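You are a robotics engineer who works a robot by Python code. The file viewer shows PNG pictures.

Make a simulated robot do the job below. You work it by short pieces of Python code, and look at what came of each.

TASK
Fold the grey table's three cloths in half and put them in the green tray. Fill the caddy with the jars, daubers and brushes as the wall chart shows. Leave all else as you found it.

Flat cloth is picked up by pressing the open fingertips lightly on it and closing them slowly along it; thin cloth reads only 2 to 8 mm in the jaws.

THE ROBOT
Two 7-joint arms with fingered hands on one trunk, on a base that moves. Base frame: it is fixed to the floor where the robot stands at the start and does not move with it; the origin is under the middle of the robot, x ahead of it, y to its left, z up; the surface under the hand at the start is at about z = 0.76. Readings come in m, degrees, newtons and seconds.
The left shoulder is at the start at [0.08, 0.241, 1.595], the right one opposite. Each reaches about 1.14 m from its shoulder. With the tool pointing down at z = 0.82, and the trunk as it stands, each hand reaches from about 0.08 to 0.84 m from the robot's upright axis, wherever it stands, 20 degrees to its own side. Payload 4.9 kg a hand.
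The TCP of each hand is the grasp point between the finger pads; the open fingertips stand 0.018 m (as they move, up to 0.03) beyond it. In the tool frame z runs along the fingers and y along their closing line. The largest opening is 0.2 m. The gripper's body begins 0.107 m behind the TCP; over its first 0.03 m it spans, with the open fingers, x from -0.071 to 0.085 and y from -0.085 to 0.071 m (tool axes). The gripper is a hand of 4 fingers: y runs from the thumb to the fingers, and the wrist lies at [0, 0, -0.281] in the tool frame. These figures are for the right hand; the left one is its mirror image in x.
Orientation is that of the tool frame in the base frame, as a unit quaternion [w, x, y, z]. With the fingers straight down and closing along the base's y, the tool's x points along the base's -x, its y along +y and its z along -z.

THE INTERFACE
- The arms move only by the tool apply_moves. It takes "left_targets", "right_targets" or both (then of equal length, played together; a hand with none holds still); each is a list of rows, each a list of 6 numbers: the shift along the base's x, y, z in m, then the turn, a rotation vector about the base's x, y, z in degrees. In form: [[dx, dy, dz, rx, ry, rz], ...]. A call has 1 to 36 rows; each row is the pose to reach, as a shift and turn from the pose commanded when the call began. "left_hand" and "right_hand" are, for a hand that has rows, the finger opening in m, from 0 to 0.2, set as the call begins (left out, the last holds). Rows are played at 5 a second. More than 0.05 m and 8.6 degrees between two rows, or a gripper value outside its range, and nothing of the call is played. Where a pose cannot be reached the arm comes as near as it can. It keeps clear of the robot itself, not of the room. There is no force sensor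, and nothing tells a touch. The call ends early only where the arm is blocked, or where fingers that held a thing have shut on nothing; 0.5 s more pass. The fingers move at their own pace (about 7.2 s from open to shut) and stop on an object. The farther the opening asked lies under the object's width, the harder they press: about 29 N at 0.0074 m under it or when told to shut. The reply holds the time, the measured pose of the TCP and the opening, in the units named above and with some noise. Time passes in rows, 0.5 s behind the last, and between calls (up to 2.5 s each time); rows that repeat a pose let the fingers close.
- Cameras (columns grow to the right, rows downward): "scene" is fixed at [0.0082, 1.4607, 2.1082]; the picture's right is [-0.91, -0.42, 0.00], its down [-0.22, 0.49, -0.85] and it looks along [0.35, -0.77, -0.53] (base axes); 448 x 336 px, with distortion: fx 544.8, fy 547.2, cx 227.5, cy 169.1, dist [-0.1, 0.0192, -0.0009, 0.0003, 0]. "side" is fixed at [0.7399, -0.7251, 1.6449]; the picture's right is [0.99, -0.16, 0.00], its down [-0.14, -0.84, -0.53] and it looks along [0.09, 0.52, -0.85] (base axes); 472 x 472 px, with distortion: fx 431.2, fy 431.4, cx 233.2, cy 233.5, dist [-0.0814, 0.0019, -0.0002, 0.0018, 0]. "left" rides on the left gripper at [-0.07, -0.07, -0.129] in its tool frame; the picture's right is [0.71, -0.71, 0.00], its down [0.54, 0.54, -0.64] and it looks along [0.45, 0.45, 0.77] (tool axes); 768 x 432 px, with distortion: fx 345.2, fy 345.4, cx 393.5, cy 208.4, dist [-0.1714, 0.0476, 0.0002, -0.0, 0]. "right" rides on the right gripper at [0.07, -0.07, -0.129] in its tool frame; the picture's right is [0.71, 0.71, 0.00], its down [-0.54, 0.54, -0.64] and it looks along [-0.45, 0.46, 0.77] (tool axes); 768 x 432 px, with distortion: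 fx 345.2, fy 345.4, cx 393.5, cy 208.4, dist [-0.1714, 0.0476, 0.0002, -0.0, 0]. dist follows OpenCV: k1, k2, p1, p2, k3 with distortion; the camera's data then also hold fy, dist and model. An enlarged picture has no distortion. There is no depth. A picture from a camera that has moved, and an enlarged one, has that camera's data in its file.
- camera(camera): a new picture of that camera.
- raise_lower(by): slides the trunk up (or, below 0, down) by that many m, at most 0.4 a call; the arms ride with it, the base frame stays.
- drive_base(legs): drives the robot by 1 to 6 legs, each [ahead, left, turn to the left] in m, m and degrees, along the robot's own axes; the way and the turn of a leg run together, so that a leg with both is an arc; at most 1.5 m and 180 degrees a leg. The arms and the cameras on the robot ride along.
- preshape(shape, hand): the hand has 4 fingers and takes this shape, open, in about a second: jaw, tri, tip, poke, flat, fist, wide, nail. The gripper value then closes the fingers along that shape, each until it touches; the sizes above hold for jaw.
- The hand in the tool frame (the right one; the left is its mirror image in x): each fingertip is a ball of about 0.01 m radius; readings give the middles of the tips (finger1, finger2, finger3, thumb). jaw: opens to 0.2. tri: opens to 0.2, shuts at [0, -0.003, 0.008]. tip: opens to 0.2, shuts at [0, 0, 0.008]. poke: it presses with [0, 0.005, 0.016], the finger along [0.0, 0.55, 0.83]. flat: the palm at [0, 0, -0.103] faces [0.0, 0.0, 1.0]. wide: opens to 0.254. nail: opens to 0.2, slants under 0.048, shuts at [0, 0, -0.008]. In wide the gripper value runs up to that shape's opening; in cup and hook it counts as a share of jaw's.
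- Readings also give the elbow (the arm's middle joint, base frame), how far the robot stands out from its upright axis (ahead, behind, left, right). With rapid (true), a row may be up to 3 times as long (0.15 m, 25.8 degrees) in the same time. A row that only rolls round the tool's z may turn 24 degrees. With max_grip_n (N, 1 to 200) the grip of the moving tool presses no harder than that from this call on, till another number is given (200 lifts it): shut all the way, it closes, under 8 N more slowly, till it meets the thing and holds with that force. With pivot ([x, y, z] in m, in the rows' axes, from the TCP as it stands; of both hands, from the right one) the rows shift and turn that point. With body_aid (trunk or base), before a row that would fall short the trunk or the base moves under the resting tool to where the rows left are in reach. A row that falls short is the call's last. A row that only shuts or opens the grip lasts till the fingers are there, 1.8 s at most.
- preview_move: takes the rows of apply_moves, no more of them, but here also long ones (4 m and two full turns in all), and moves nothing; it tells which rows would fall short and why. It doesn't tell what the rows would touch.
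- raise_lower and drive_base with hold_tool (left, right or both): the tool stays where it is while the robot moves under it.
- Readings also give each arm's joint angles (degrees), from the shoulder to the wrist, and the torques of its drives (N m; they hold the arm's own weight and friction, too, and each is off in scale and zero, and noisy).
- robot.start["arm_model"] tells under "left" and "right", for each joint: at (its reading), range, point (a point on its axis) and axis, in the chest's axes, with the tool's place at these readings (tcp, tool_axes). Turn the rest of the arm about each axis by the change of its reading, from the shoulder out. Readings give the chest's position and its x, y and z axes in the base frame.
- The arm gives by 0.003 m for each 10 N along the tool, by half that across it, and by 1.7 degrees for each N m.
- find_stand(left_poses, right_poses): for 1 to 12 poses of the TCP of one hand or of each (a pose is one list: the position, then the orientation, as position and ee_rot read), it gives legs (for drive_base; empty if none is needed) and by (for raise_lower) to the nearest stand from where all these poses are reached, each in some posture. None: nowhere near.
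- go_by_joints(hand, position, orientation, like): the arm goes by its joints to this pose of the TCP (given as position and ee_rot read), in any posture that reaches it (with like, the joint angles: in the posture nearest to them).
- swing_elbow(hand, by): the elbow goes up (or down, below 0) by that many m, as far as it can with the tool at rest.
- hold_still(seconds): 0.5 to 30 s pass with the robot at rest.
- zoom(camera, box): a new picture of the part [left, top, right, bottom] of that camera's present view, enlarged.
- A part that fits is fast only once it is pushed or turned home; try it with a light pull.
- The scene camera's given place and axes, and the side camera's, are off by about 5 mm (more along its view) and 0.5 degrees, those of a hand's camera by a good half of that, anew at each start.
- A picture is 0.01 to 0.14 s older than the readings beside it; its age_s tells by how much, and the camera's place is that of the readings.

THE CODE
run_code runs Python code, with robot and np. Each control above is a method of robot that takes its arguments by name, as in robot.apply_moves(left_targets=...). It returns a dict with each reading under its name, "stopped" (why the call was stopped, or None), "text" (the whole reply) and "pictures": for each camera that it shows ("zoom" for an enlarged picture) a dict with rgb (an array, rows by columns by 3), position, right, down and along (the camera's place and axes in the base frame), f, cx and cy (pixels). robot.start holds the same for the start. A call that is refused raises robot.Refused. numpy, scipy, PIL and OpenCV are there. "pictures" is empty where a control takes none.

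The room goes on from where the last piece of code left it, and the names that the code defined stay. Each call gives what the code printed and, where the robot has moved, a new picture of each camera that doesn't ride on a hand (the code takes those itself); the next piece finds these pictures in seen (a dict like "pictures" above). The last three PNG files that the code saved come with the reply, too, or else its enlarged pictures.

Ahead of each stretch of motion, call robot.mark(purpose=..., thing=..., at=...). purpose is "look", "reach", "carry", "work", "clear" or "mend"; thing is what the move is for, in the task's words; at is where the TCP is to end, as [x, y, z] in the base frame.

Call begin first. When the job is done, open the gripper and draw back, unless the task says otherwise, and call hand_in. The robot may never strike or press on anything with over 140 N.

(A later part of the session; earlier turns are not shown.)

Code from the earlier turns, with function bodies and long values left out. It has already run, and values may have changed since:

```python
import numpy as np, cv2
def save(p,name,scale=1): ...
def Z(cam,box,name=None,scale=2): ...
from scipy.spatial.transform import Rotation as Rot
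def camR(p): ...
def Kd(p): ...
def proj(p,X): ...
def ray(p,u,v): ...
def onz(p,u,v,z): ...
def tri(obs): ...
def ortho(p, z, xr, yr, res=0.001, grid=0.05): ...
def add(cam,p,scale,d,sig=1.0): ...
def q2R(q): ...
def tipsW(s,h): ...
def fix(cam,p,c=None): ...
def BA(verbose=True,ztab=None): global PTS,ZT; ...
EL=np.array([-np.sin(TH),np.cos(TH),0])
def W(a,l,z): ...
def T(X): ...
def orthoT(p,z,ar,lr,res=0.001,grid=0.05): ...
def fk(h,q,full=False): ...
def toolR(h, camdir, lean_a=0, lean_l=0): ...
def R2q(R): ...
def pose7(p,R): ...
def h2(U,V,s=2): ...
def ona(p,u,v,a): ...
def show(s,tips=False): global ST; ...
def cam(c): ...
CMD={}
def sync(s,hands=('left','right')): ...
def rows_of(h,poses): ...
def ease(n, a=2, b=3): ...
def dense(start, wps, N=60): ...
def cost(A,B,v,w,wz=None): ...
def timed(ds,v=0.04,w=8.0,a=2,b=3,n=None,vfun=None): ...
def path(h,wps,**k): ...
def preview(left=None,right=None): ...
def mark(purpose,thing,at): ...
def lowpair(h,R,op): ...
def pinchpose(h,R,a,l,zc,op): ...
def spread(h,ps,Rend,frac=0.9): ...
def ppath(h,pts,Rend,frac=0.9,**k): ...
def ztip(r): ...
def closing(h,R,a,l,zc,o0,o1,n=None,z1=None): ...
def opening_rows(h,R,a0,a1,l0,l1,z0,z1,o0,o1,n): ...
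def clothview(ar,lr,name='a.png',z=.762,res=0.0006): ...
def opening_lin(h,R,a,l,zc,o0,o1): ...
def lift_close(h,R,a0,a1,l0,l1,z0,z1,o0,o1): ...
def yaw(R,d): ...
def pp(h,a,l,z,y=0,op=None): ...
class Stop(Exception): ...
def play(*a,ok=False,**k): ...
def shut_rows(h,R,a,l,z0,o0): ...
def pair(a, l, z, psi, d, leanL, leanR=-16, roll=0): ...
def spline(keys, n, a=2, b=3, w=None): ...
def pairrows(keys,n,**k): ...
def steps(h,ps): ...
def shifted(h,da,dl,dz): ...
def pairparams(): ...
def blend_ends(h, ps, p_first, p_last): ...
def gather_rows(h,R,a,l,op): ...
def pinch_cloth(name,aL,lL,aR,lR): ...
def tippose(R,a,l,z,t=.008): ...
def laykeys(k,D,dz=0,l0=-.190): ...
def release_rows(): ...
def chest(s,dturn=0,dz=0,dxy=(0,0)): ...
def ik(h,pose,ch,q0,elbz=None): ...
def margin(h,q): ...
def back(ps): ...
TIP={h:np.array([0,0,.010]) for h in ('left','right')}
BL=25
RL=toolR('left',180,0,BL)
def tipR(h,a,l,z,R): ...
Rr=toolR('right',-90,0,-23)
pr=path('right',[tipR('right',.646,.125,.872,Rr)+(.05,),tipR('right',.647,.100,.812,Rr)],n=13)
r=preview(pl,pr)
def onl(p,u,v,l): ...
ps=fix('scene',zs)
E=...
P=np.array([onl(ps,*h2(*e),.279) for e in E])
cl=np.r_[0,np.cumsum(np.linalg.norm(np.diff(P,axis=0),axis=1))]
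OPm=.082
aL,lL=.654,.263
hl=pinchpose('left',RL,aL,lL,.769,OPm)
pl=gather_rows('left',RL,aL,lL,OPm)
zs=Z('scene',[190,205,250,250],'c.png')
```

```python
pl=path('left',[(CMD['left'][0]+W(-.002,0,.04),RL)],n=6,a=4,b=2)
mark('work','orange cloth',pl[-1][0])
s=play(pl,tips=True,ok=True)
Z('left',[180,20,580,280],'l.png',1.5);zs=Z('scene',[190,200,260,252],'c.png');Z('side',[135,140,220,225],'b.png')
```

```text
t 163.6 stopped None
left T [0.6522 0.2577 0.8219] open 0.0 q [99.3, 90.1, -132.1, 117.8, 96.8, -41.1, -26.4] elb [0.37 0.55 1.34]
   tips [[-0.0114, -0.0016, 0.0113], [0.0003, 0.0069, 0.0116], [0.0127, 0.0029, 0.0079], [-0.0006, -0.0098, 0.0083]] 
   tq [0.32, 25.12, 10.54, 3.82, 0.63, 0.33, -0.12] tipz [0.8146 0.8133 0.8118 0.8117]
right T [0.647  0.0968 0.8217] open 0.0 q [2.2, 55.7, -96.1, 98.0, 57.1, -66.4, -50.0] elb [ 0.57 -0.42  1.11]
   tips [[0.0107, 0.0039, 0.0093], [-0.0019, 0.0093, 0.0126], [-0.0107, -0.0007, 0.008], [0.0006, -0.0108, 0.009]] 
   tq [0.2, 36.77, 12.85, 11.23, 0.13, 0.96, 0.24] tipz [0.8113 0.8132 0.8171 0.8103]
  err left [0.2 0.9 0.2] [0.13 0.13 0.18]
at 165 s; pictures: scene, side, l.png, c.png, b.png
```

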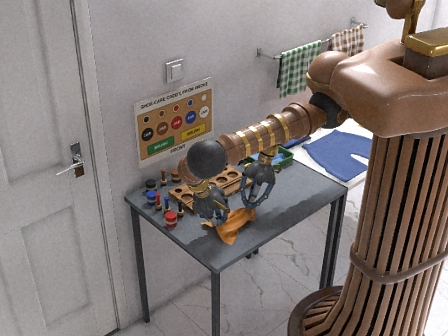

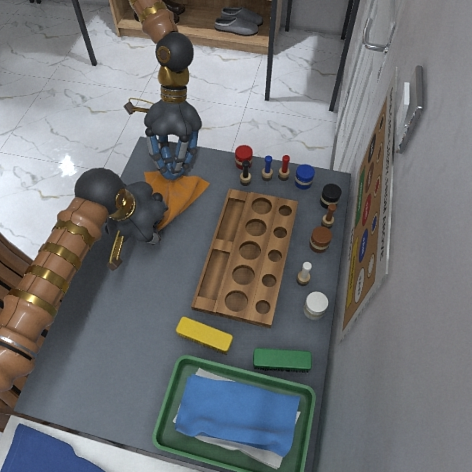

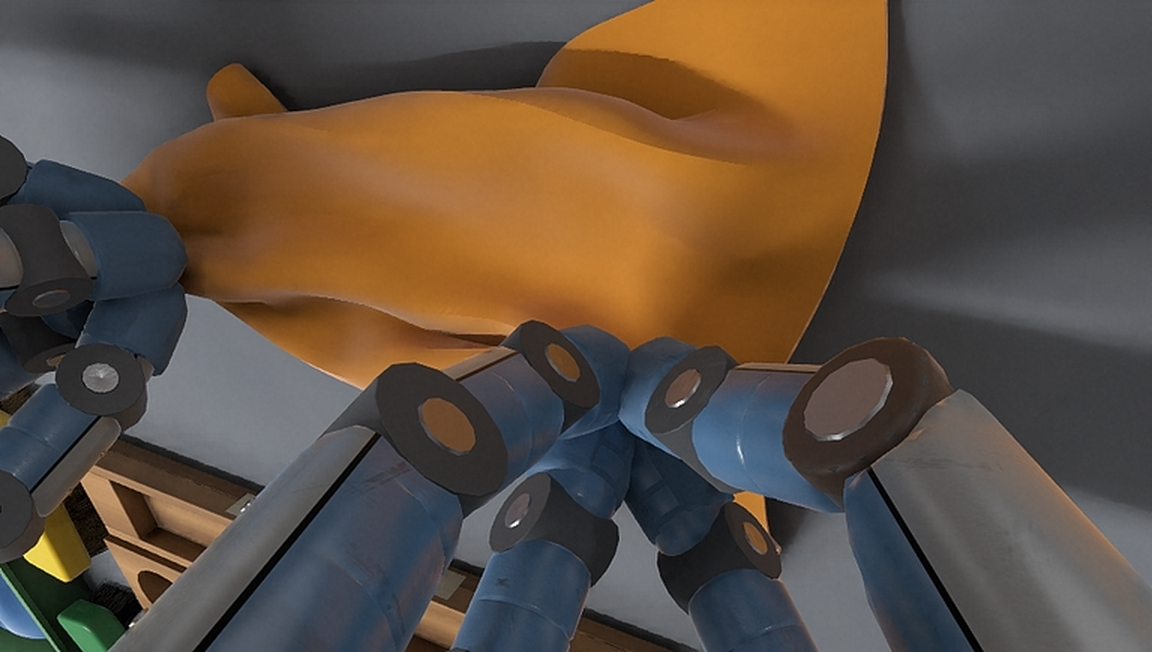

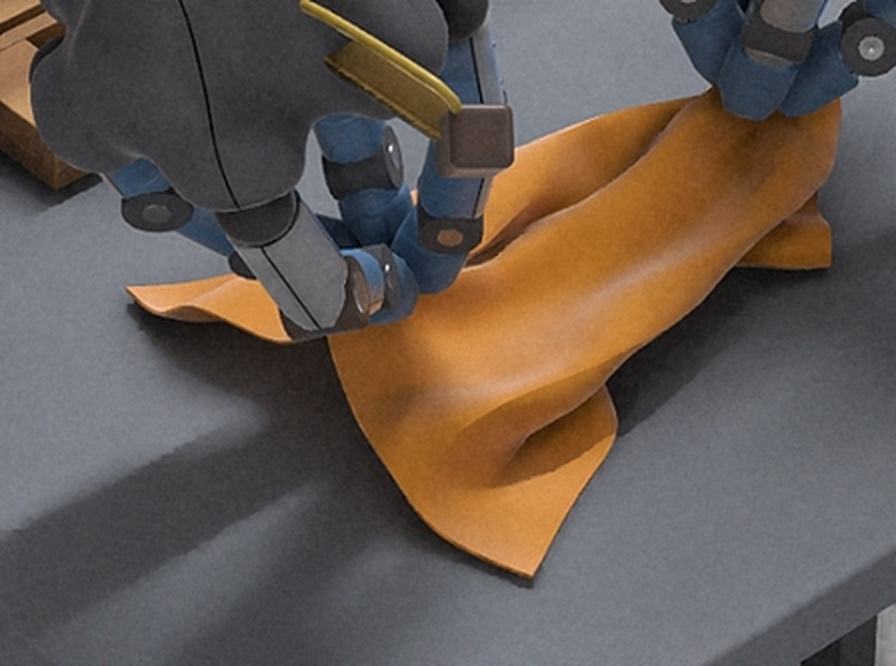

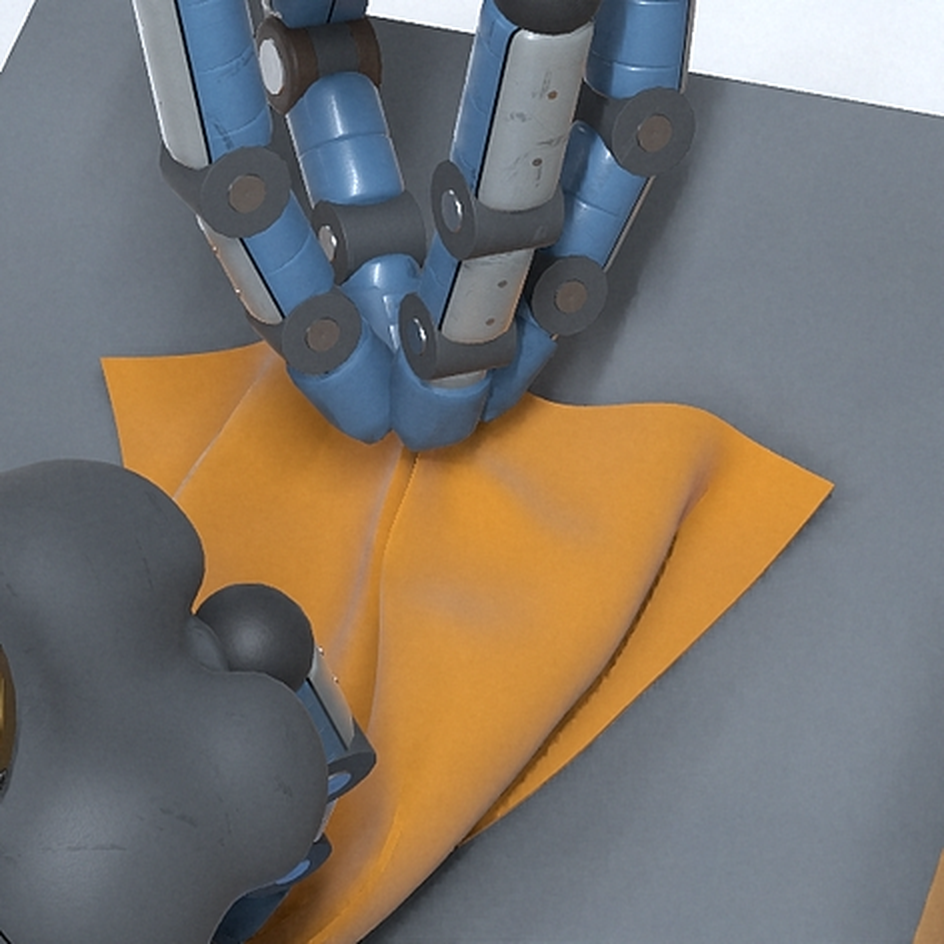

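```python
c,psi,d,dz=pairparams();print(c,psi,d,dz)
k0=(c[0],c[1],c[2],0,d,25,-23);D=d-.0015
k1=(.66,c[1]-.012,.925,-4,D,21,-21)
pl,pr=pairrows([k0,(c[0],c[1],.86,0,D,24,-23),k1],8,a=4,b=3)
P0=pair(*k0);pl=blend_ends('left',pl,P0[0],pl[-1]);pr=blend_ends('right',pr,P0[1],pr[-1])
r=preview(pl,pr);assert 'every row is in reach' in r['text']
mark('work','orange cloth',pl[-1][0])
s=play(pl,pr,tips=True)
zr=Z('right',[200,0,600,300],'a.png',1.5);zl=Z('left',[130,0,580,300],'b.png',1.5);zs=Z('scene',[185,175,275,243],'c.png')
```

```text
[0.6495     0.17627096 0.81233496] -1.877361785401874 0.07631192021815852 0.0006699280068784841
every row is in reach
left fingertips at the last pose, as now bent (base frame): [[0.695, -0.042, 0.926], [0.708, -0.046, 0.925], [0.719, -0.039, 0.923], [0.702, -0.03, 0.924]]
right fingertips at the last pose, as now bent (base frame): [[0.626, -0.172, 0.924], [0.637, -0.163, 0.925], [0.647, -0.17, 0.93], [0.641, -0.183, 0.924]]
t 167.3 stopped None
left T [0.665  0.243  0.9345] open 0.0 q [98.1, 101.4, -123.0, 127.2, 101.8, -46.0, -21.7] elb [0.39 0.54 1.43]
   tips [[-0.0114, -0.0016, 0.0113], [0.0003, 0.0069, 0.0116], [0.0131, 0.0037, 0.0091], [-0.0006, -0.0098, 0.0083]] 
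   tq [0.49, 24.39, 10.72, 1.38, 0.57, 0.35, -0.13] tipz [0.9265 0.9254 0.9236 0.9244]
right T [0.6538 0.0873 0.9348] open 0.0 q [1.5, 62.6, -89.1, 106.1, 62.3, -77.1, -41.5] elb [ 0.6  -0.43  1.16]
   tips [[0.0107, 0.0039, 0.0093], [-0.0005, 0.009, 0.0136], [-0.0099, 0.0, 0.008], [0.0006, -0.0108, 0.009]] 
   tq [-0.11, 40.61, 13.86, 7.57, 0.1, 0.82, 0.13] tipz [0.9244 0.9245 0.9298 0.9235]
  err left [-0.4  0.5  0.2] [-0.26  0.09  0.01]
  err right [-0.8  1.2  0.5] [-0.01  0.12  0.16]
at 170 s; pictures: scene, side, a.png, b.png, c.png
```

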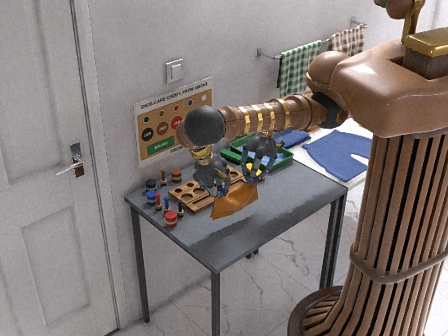

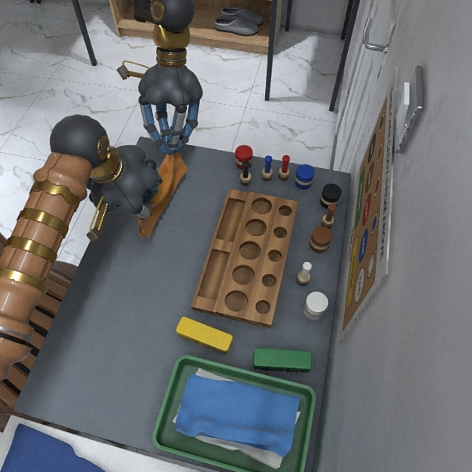

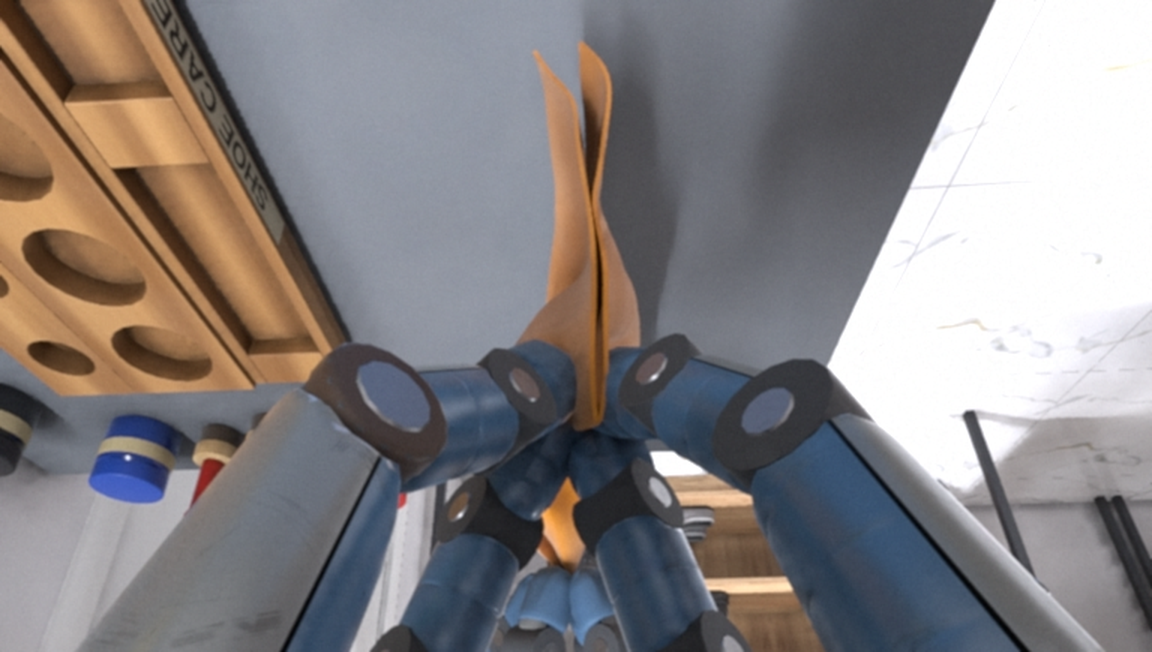

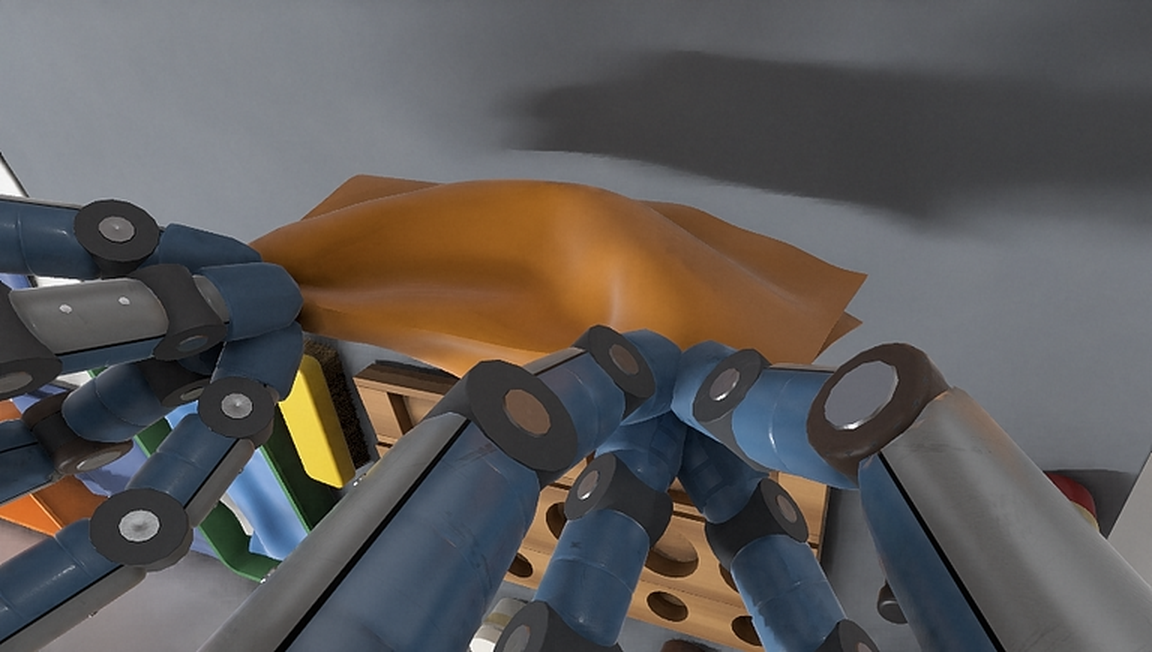

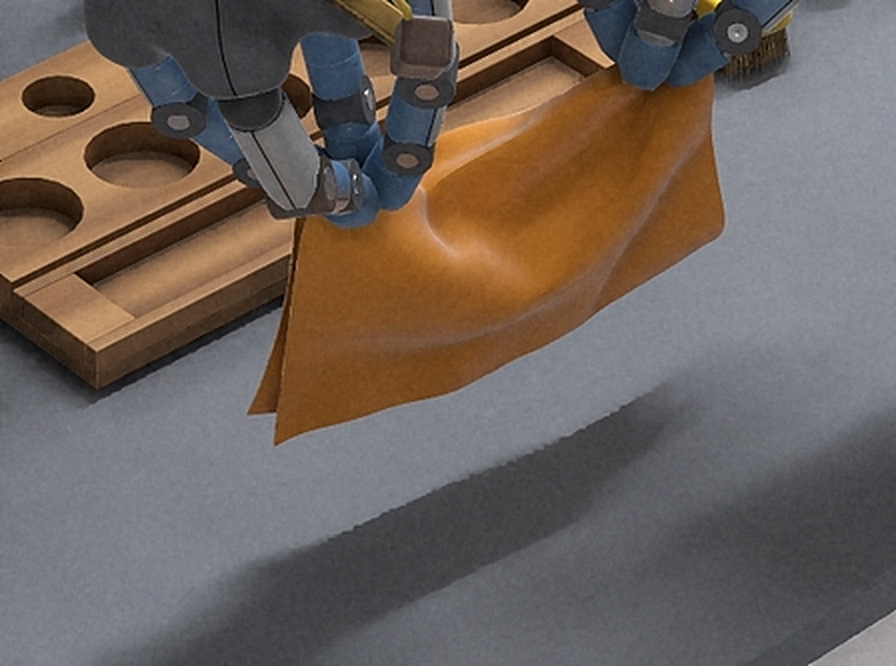

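```python
A1=.932;D2=.077;k2=(A1,-.190,.897,-90,D2,-4,-9)
keys=[k1,(.76,.03,.936,-40,D+.001,10,-16),(.895,-.13,.938,-82,D2,-2,-10),(A1,-.188,.924,-90,D2,-4,-9),k2]
pl,pr=pairrows(keys,23,a=3,b=6,w=[1,1,1.5,.003,1,.003,.003])
print(steps('left',pl),steps('right',pr));r=preview(pl,pr);assert 'every row is in reach' in r['text']
mark('carry','orange cloth',pl[-1][0])
s=play(pl,pr,tips=True)
zr=Z('right',[200,0,600,260],'b.png',1.5);zl=Z('left',[100,0,560,260],'c.png',1.5);zs=Z('scene',[215,115,295,175],'a.png')
```

```text
(np.float64(0.037), np.float64(5.9)) (np.float64(0.027), np.float64(5.7))
every row is in reach
left fingertips at the last pose, as now bent (base frame): [[0.851, -0.558, 0.895], [0.848, -0.572, 0.895], [0.856, -0.582, 0.898], [0.863, -0.565, 0.899]]
right fingertips at the last pose, as now bent (base frame): [[0.712, -0.497, 0.898], [0.721, -0.506, 0.895], [0.716, -0.517, 0.9], [0.702, -0.512, 0.897]]
t 178.4 stopped None
left T [ 1.0076 -0.1894  0.9066] open 0.0 q [21.1, 89.8, -113.9, 71.2, 94.0, -65.3, -72.3] elb [0.76 0.13 1.34]
   tips [[-0.011, 0.0004, 0.0096], [-0.0006, 0.0081, 0.0101], [0.01, 0.0022, 0.007], [0.0002, -0.0075, 0.0071]] 
   tq [-0.53, 36.09, 12.71, -2.39, -0.05, 0.16, -0.1] tipz [0.8965 0.8961 0.9    0.8999]
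right T [ 0.8528 -0.1898  0.9069] open 0.0 q [16.8, 59.3, -81.5, 94.3, 51.4, -95.0, 13.5] elb [ 0.57 -0.52  1.14]
   tips [[0.0108, 0.0032, 0.0105], [-0.0013, 0.0077, 0.0117], [-0.0099, -0.0017, 0.0074], [-0.0002, -0.0115, 0.0099]] 
   tq [0.47, 43.42, 12.63, 9.11, -0.17, 0.05, 0.25] tipz [0.8956 0.8963 0.9005 0.8959]
  err left [-0.7  0.6 -0.4] [-0.04  0.16 -0.3 ]
  err right [-0.6  0.2  0. ] [-0.35  0.07  0.21]
at 179 s; pictures: scene, side, b.png, c.png, a.png
```

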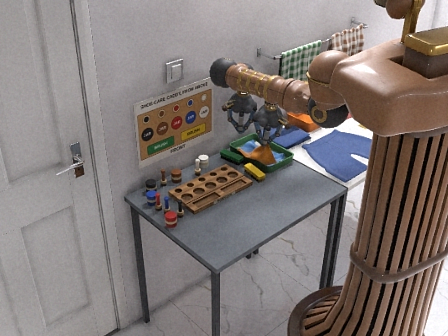

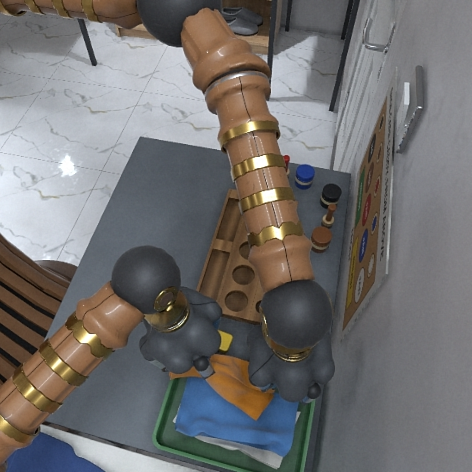

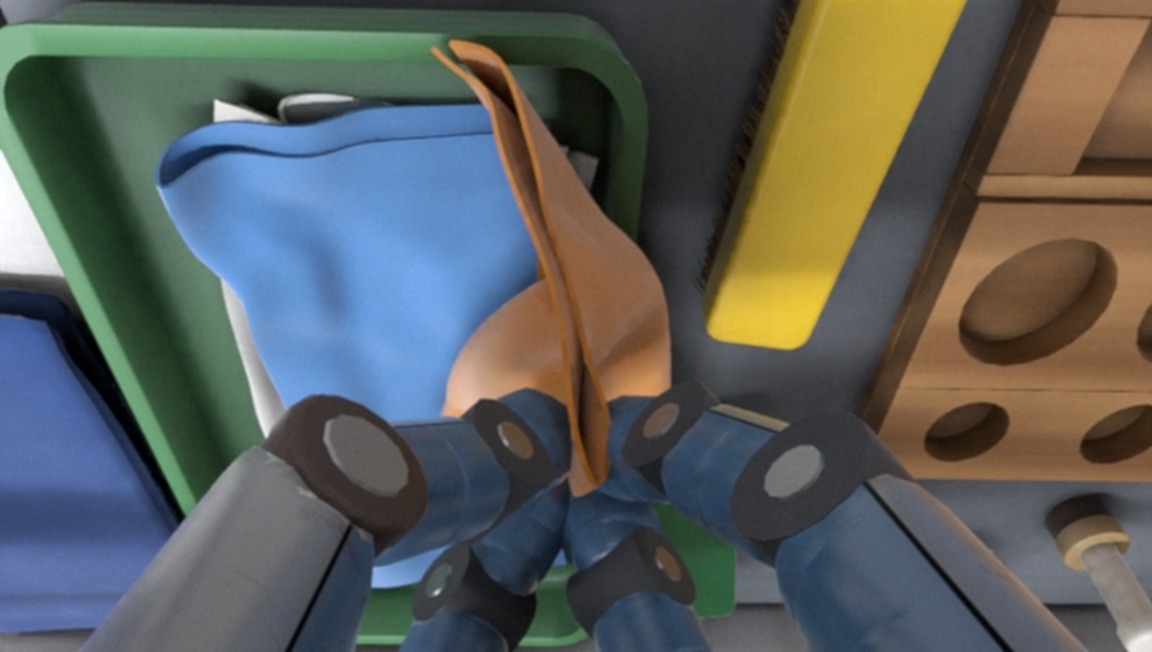

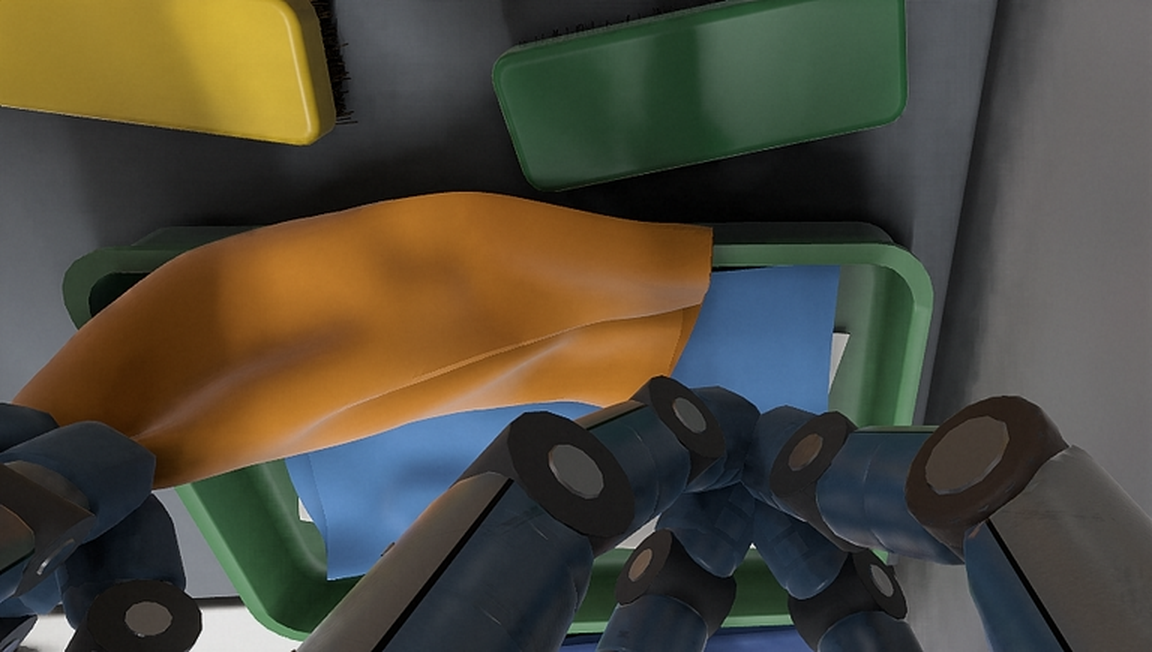

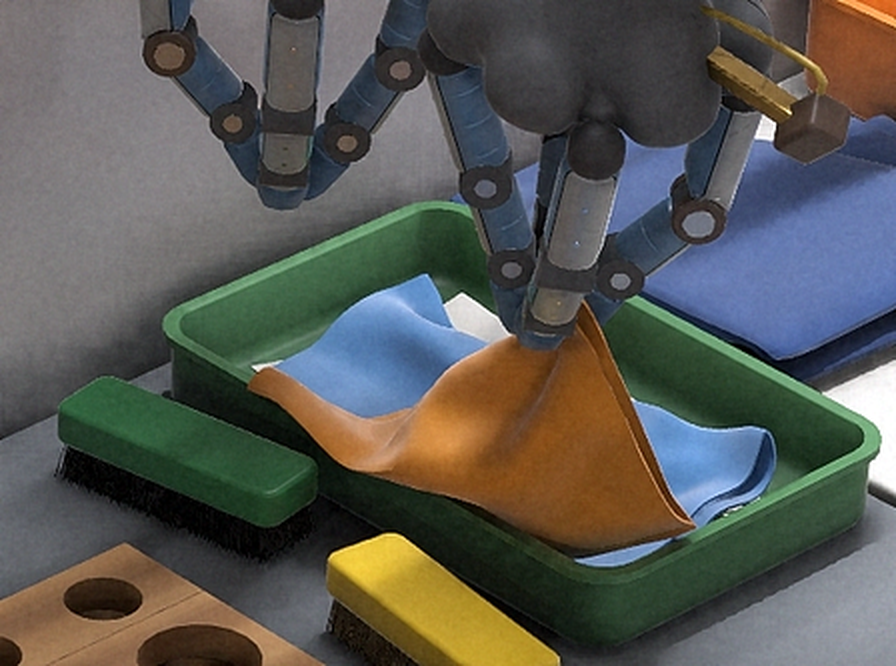

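```python
zd=Z('side',[195,335,305,445],'a.png');zl=Z('left',[200,50,440,200],'b.png',1.5);zs=Z('scene',[230,135,280,172],'c.png')
```

```text
at 179 s; pictures: a.png, b.png, c.png
```

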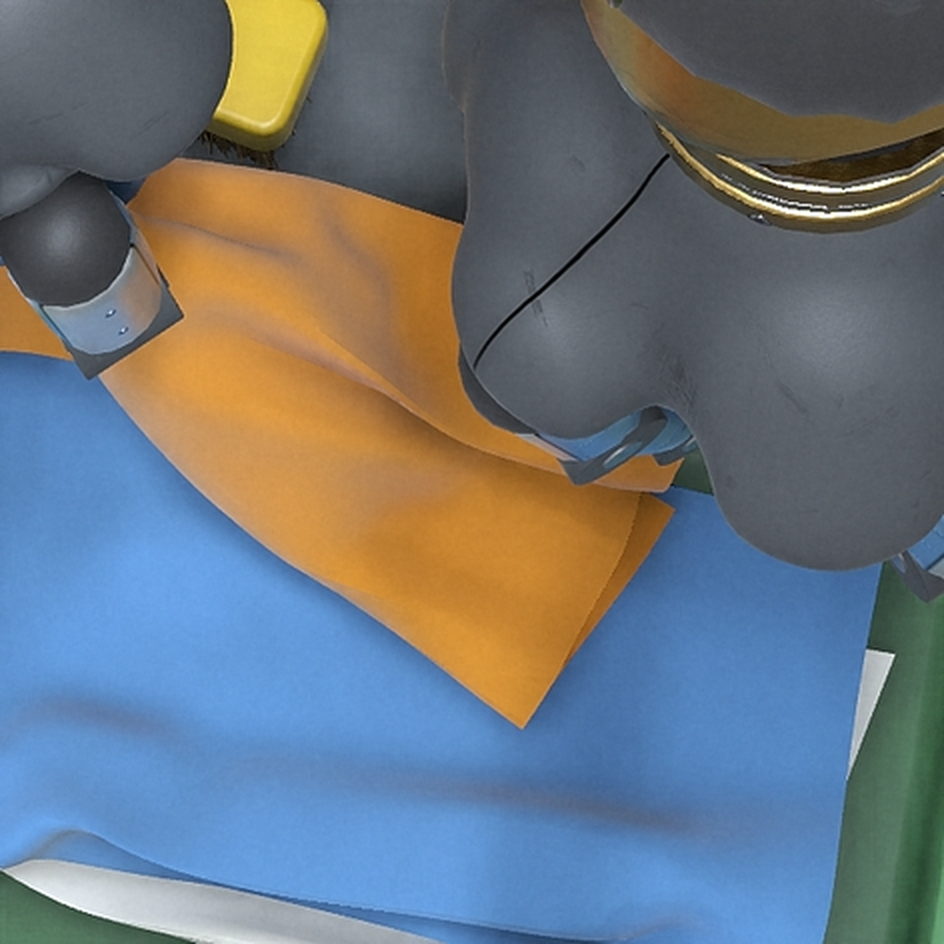

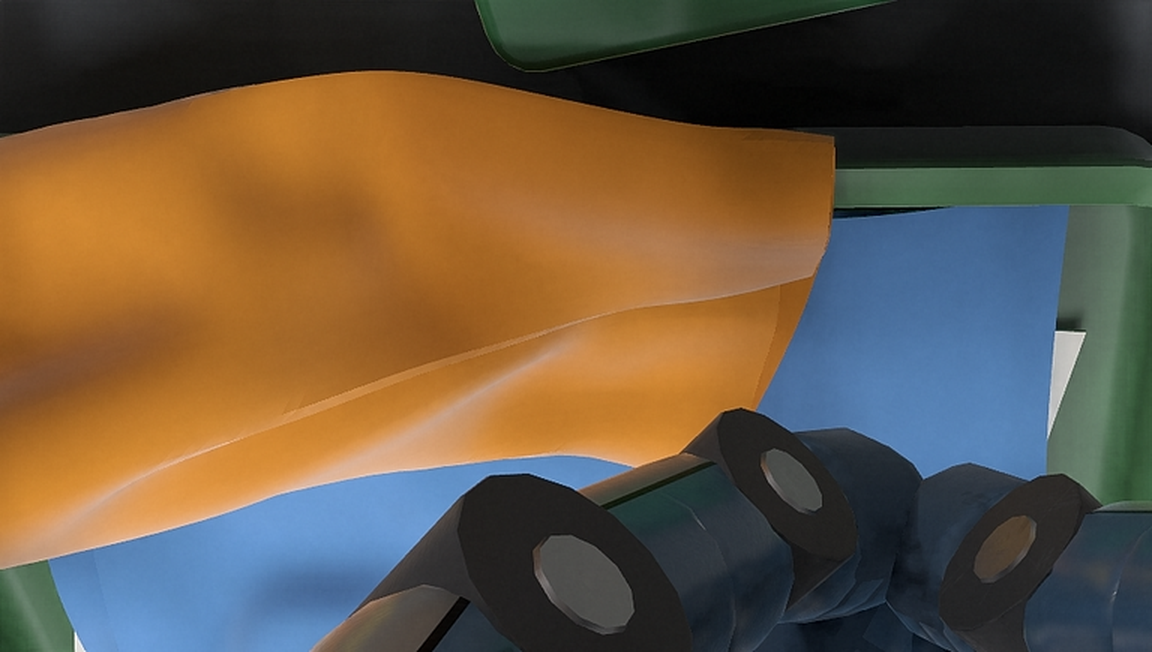

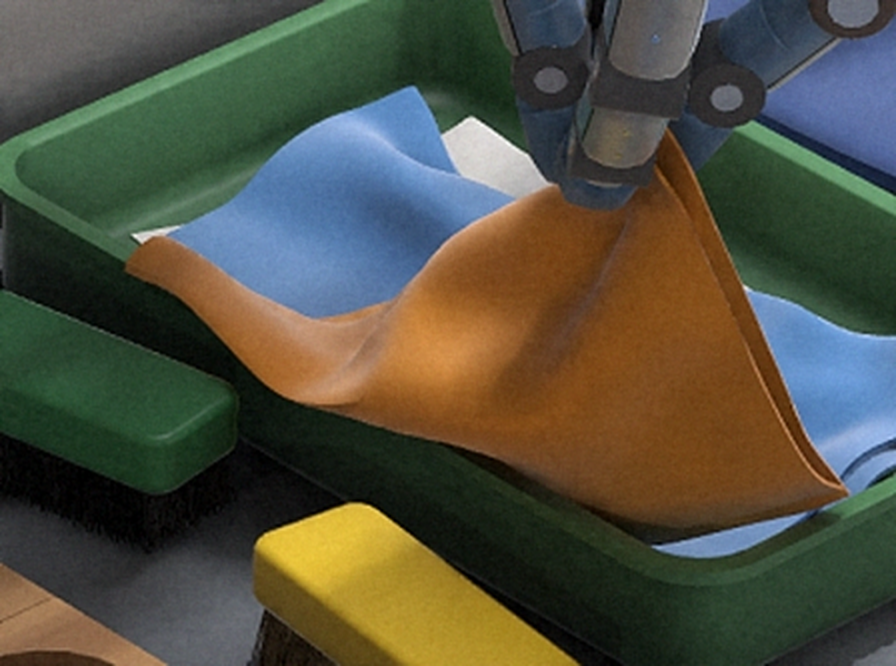

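```python
Rr=toolR('right',-90,0,-12);Rl=toolR('left',180,0,40)
pr=ppath('right',[(W(.875,-.195,1.03),.05),(W(.66,-.04,1.035),0)],Rr,n=22,a=5,b=6)
# turn only once the cloth is clear of the tray
R0_=CMD['right'][1];rv=(Rr*R0_.inv()).as_rotvec();e=[0]*7+list(ease(15,2,3))
pr=[(p,Rot.from_rotvec(rv*f)*R0_) for (p,_),f in zip(pr,e)]
pl=ppath('left',[(W(.96,-.04,.94),.06),(W(.66,.20,.90),0)],Rl,n=22,a=2,b=4,frac=1)
print(steps('left',pl),steps('right',pr),[round(float(np.linalg.norm(a_[0]-b_[0])),3) for a_,b_ in zip(pl,pr)])
r=preview(pl,pr);assert 'every row is in reach' in r['text']
mark('mend','orange cloth',pr[-1][0])
s=play(pl,pr,lh=.07)
zs=Z('scene',[215,140,315,215],'a.png');Lx=cam('left');save(Lx,'l.png',1.5);zd=Z('side',[20,190,200,370],'b.png')
```

```text
(np.float64(0.029), np.float64(5.0)) (np.float64(0.022), np.float64(7.2)) [0.152, 0.147, 0.145, 0.148, 0.158, 0.172, 0.189, 0.203, 0.21, 0.215, 0.219, 0.224, 0.229, 0.234, 0.239, 0.244, 0.25, 0.257, 0.265, 0.271, 0.274, 0.275]
every row is in reach
left fingertips at the last pose, as now bent (base frame): [[0.673, -0.082, 0.897], [0.687, -0.086, 0.896], [0.694, -0.077, 0.89], [0.681, -0.072, 0.892]]
right fingertips at the last pose, as now bent (base frame): [[0.581, -0.293, 1.024], [0.59, -0.284, 1.025], [0.602, -0.291, 1.029], [0.597, -0.303, 1.025]]
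t 183.5 stopped None
left T [0.66   0.2006 0.9   ] open 0.0715 q [104.6, 87.3, -123.7, 119.8, 114.8, -47.8, -38.2] elb [0.34 0.55 1.32]
right T [ 0.6599 -0.0394  1.0355] open 0.0 q [11.1, 70.8, -83.4, 116.6, 75.0, -92.0, -45.4] elb [ 0.61 -0.5   1.22]
  err left [-0.   0.6  0. ] [-0.01  0.13  0.05]
  err right [-0.1  0.6  0.5] [ 0.04 -0.19  0.01]
at 186 s; pictures: scene, side, a.png, l.png, b.png
```

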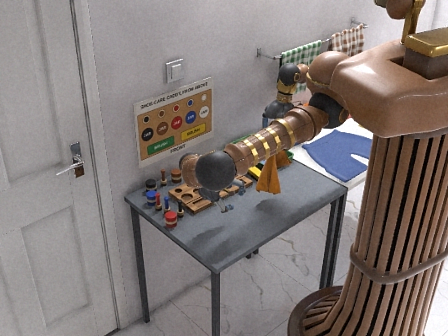

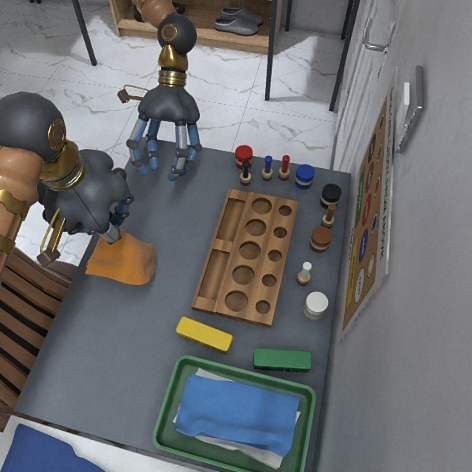

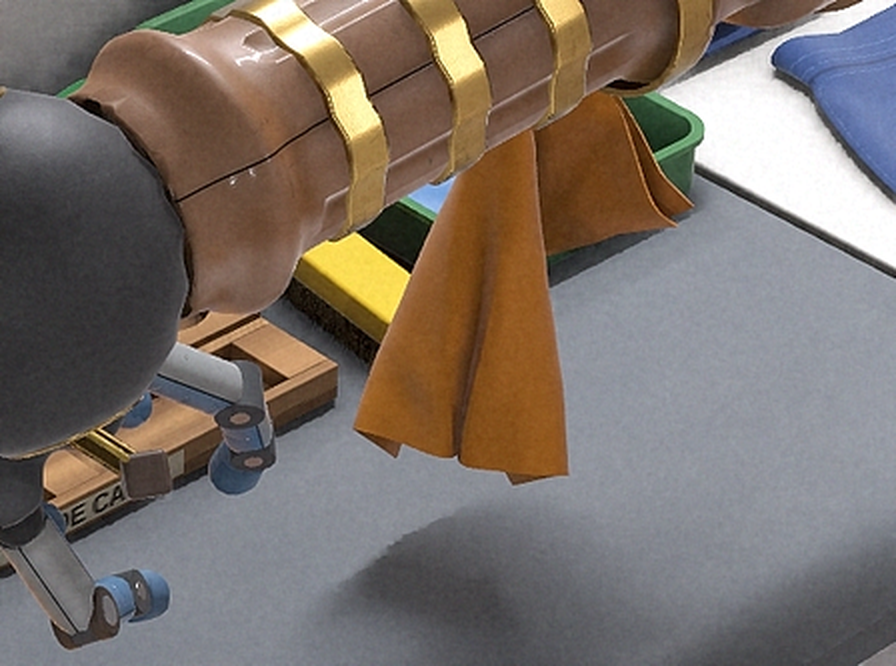

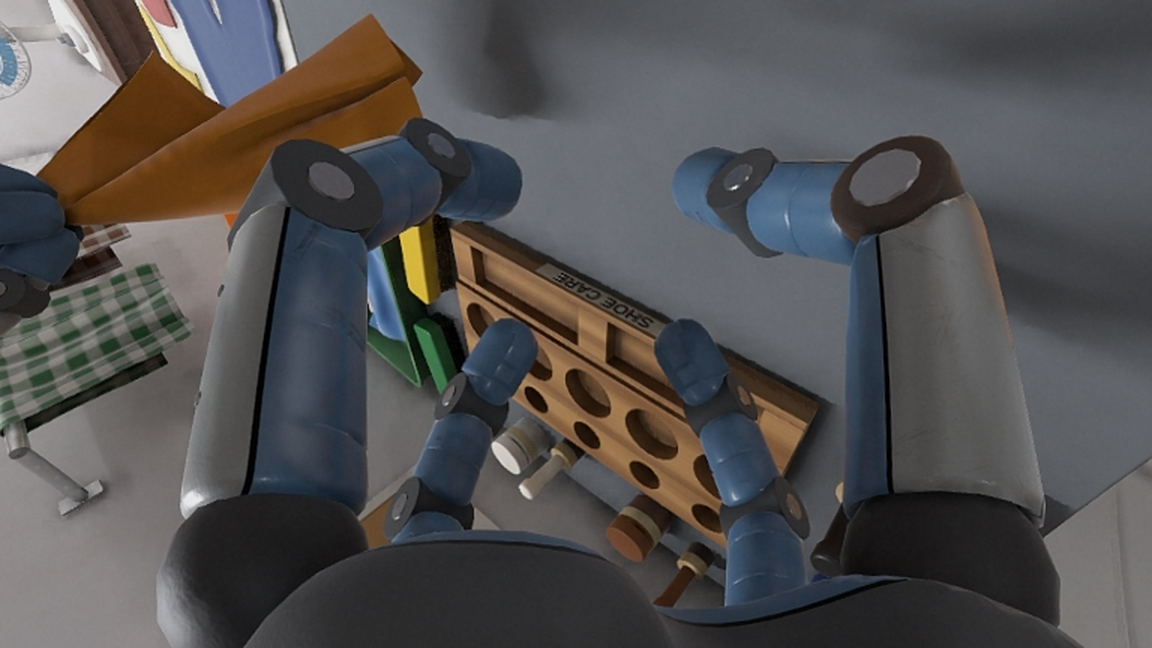

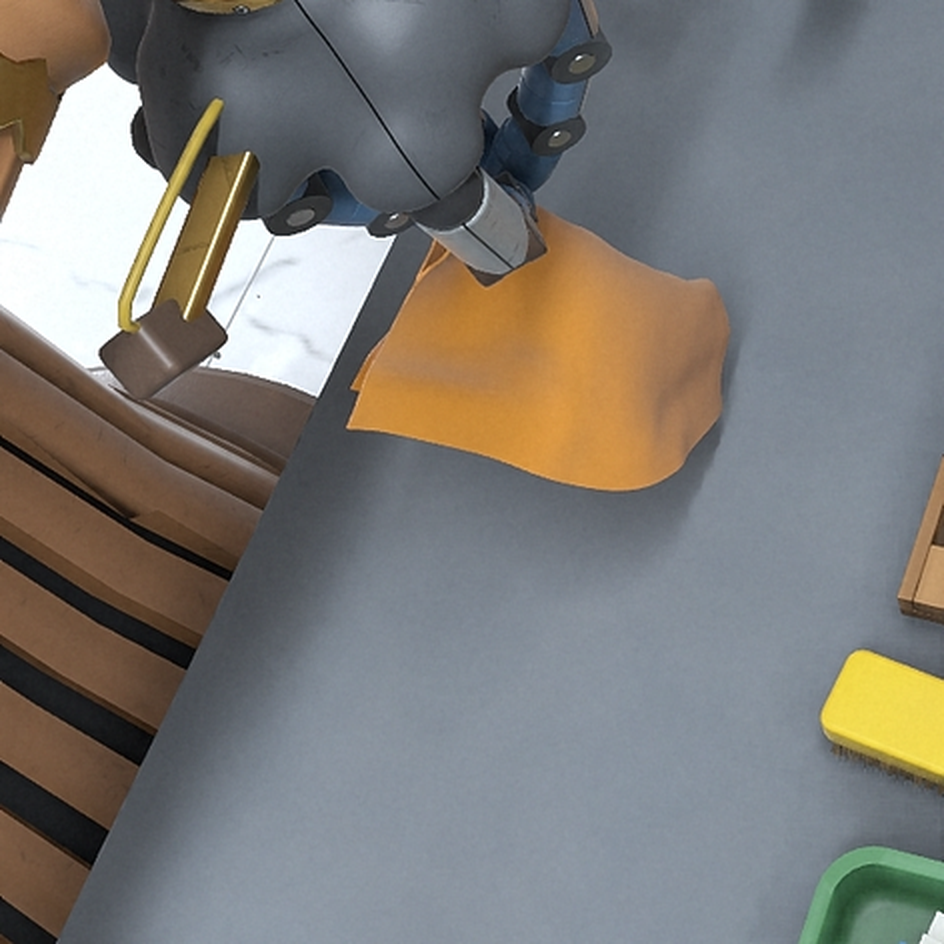

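```python
print(TIP)
ps=cam('scene'); pd=cam('side'); pl=cam('left'); pr=cam('right')
save(ps,'a.png',2); save(pd,'b.png',2); save(pl,'c.png',1.5)
```

```text
{'left': array([0.  , 0.  , 0.01]), 'right': array([0.  , 0.  , 0.01])}
at 186 s; pictures: a.png, b.png, c.png
```

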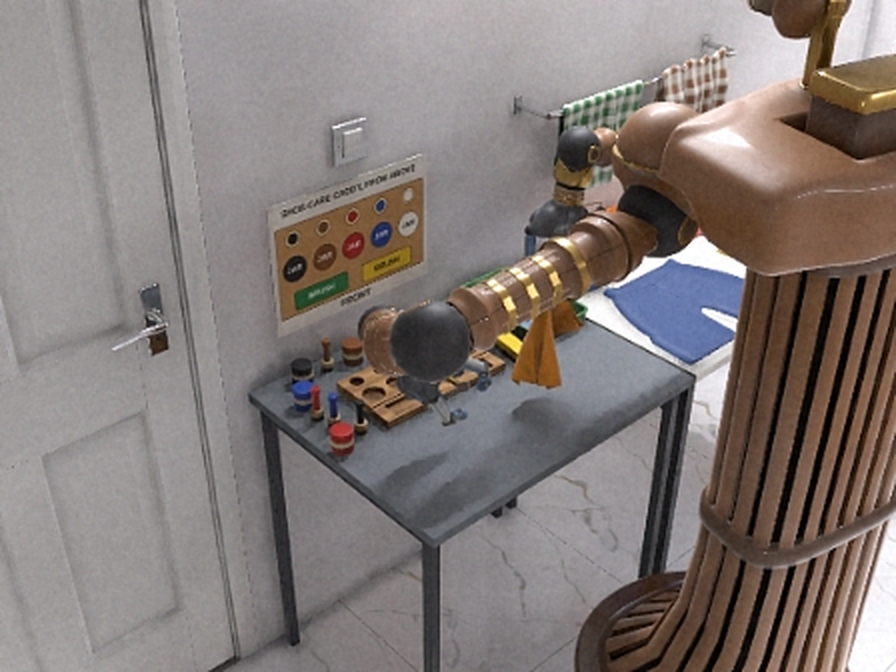

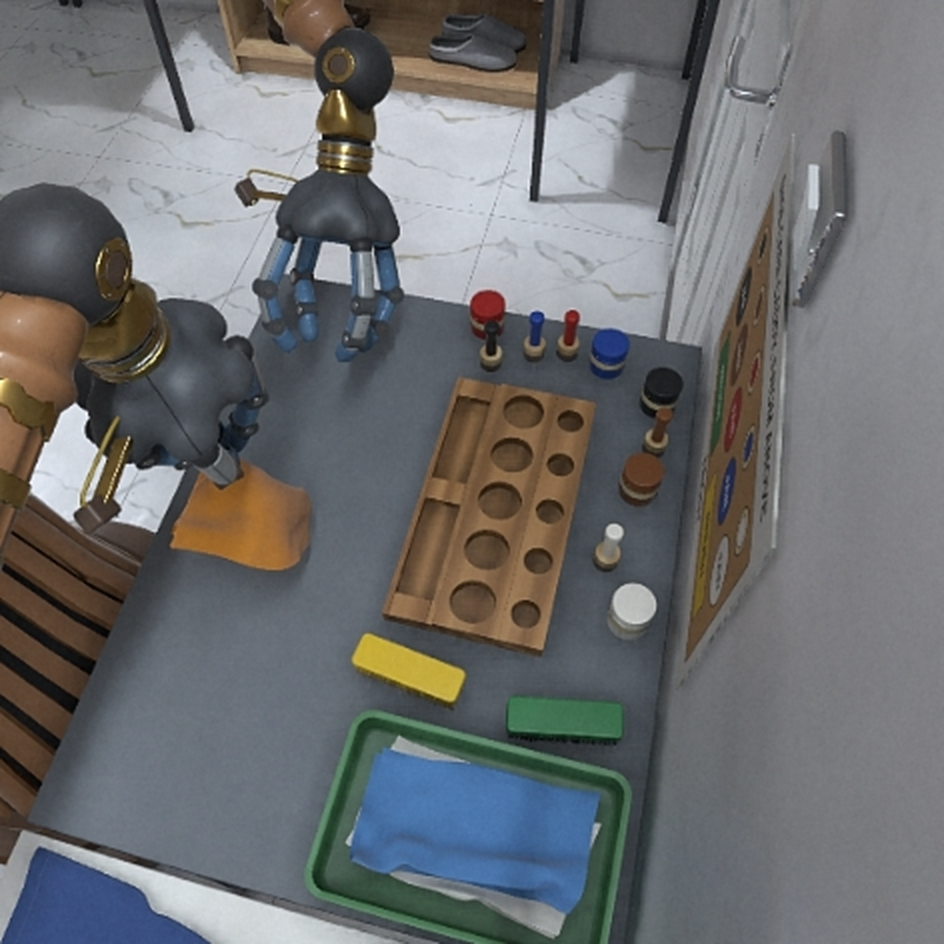

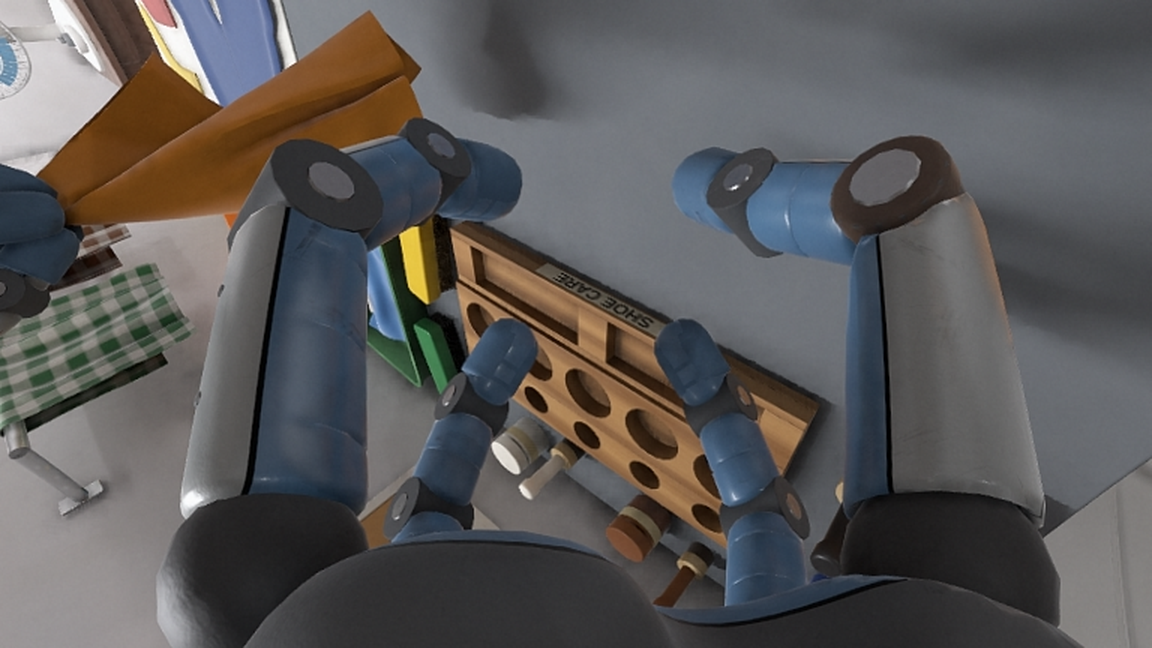

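```python
z1=Z('scene',[245,140,305,200],'a.png',2)
z2=Z('left',[0,0,320,180],'b.png',1.5)
z3=Z('side',[70,205,170,305],'c.png',2)
for z in (z1,z2,z3): print(z['rgb'].shape)
```

```text
(333, 448, 3)
(435, 768, 3)
(472, 472, 3)
at 186 s; pictures: a.png, b.png, c.png
```

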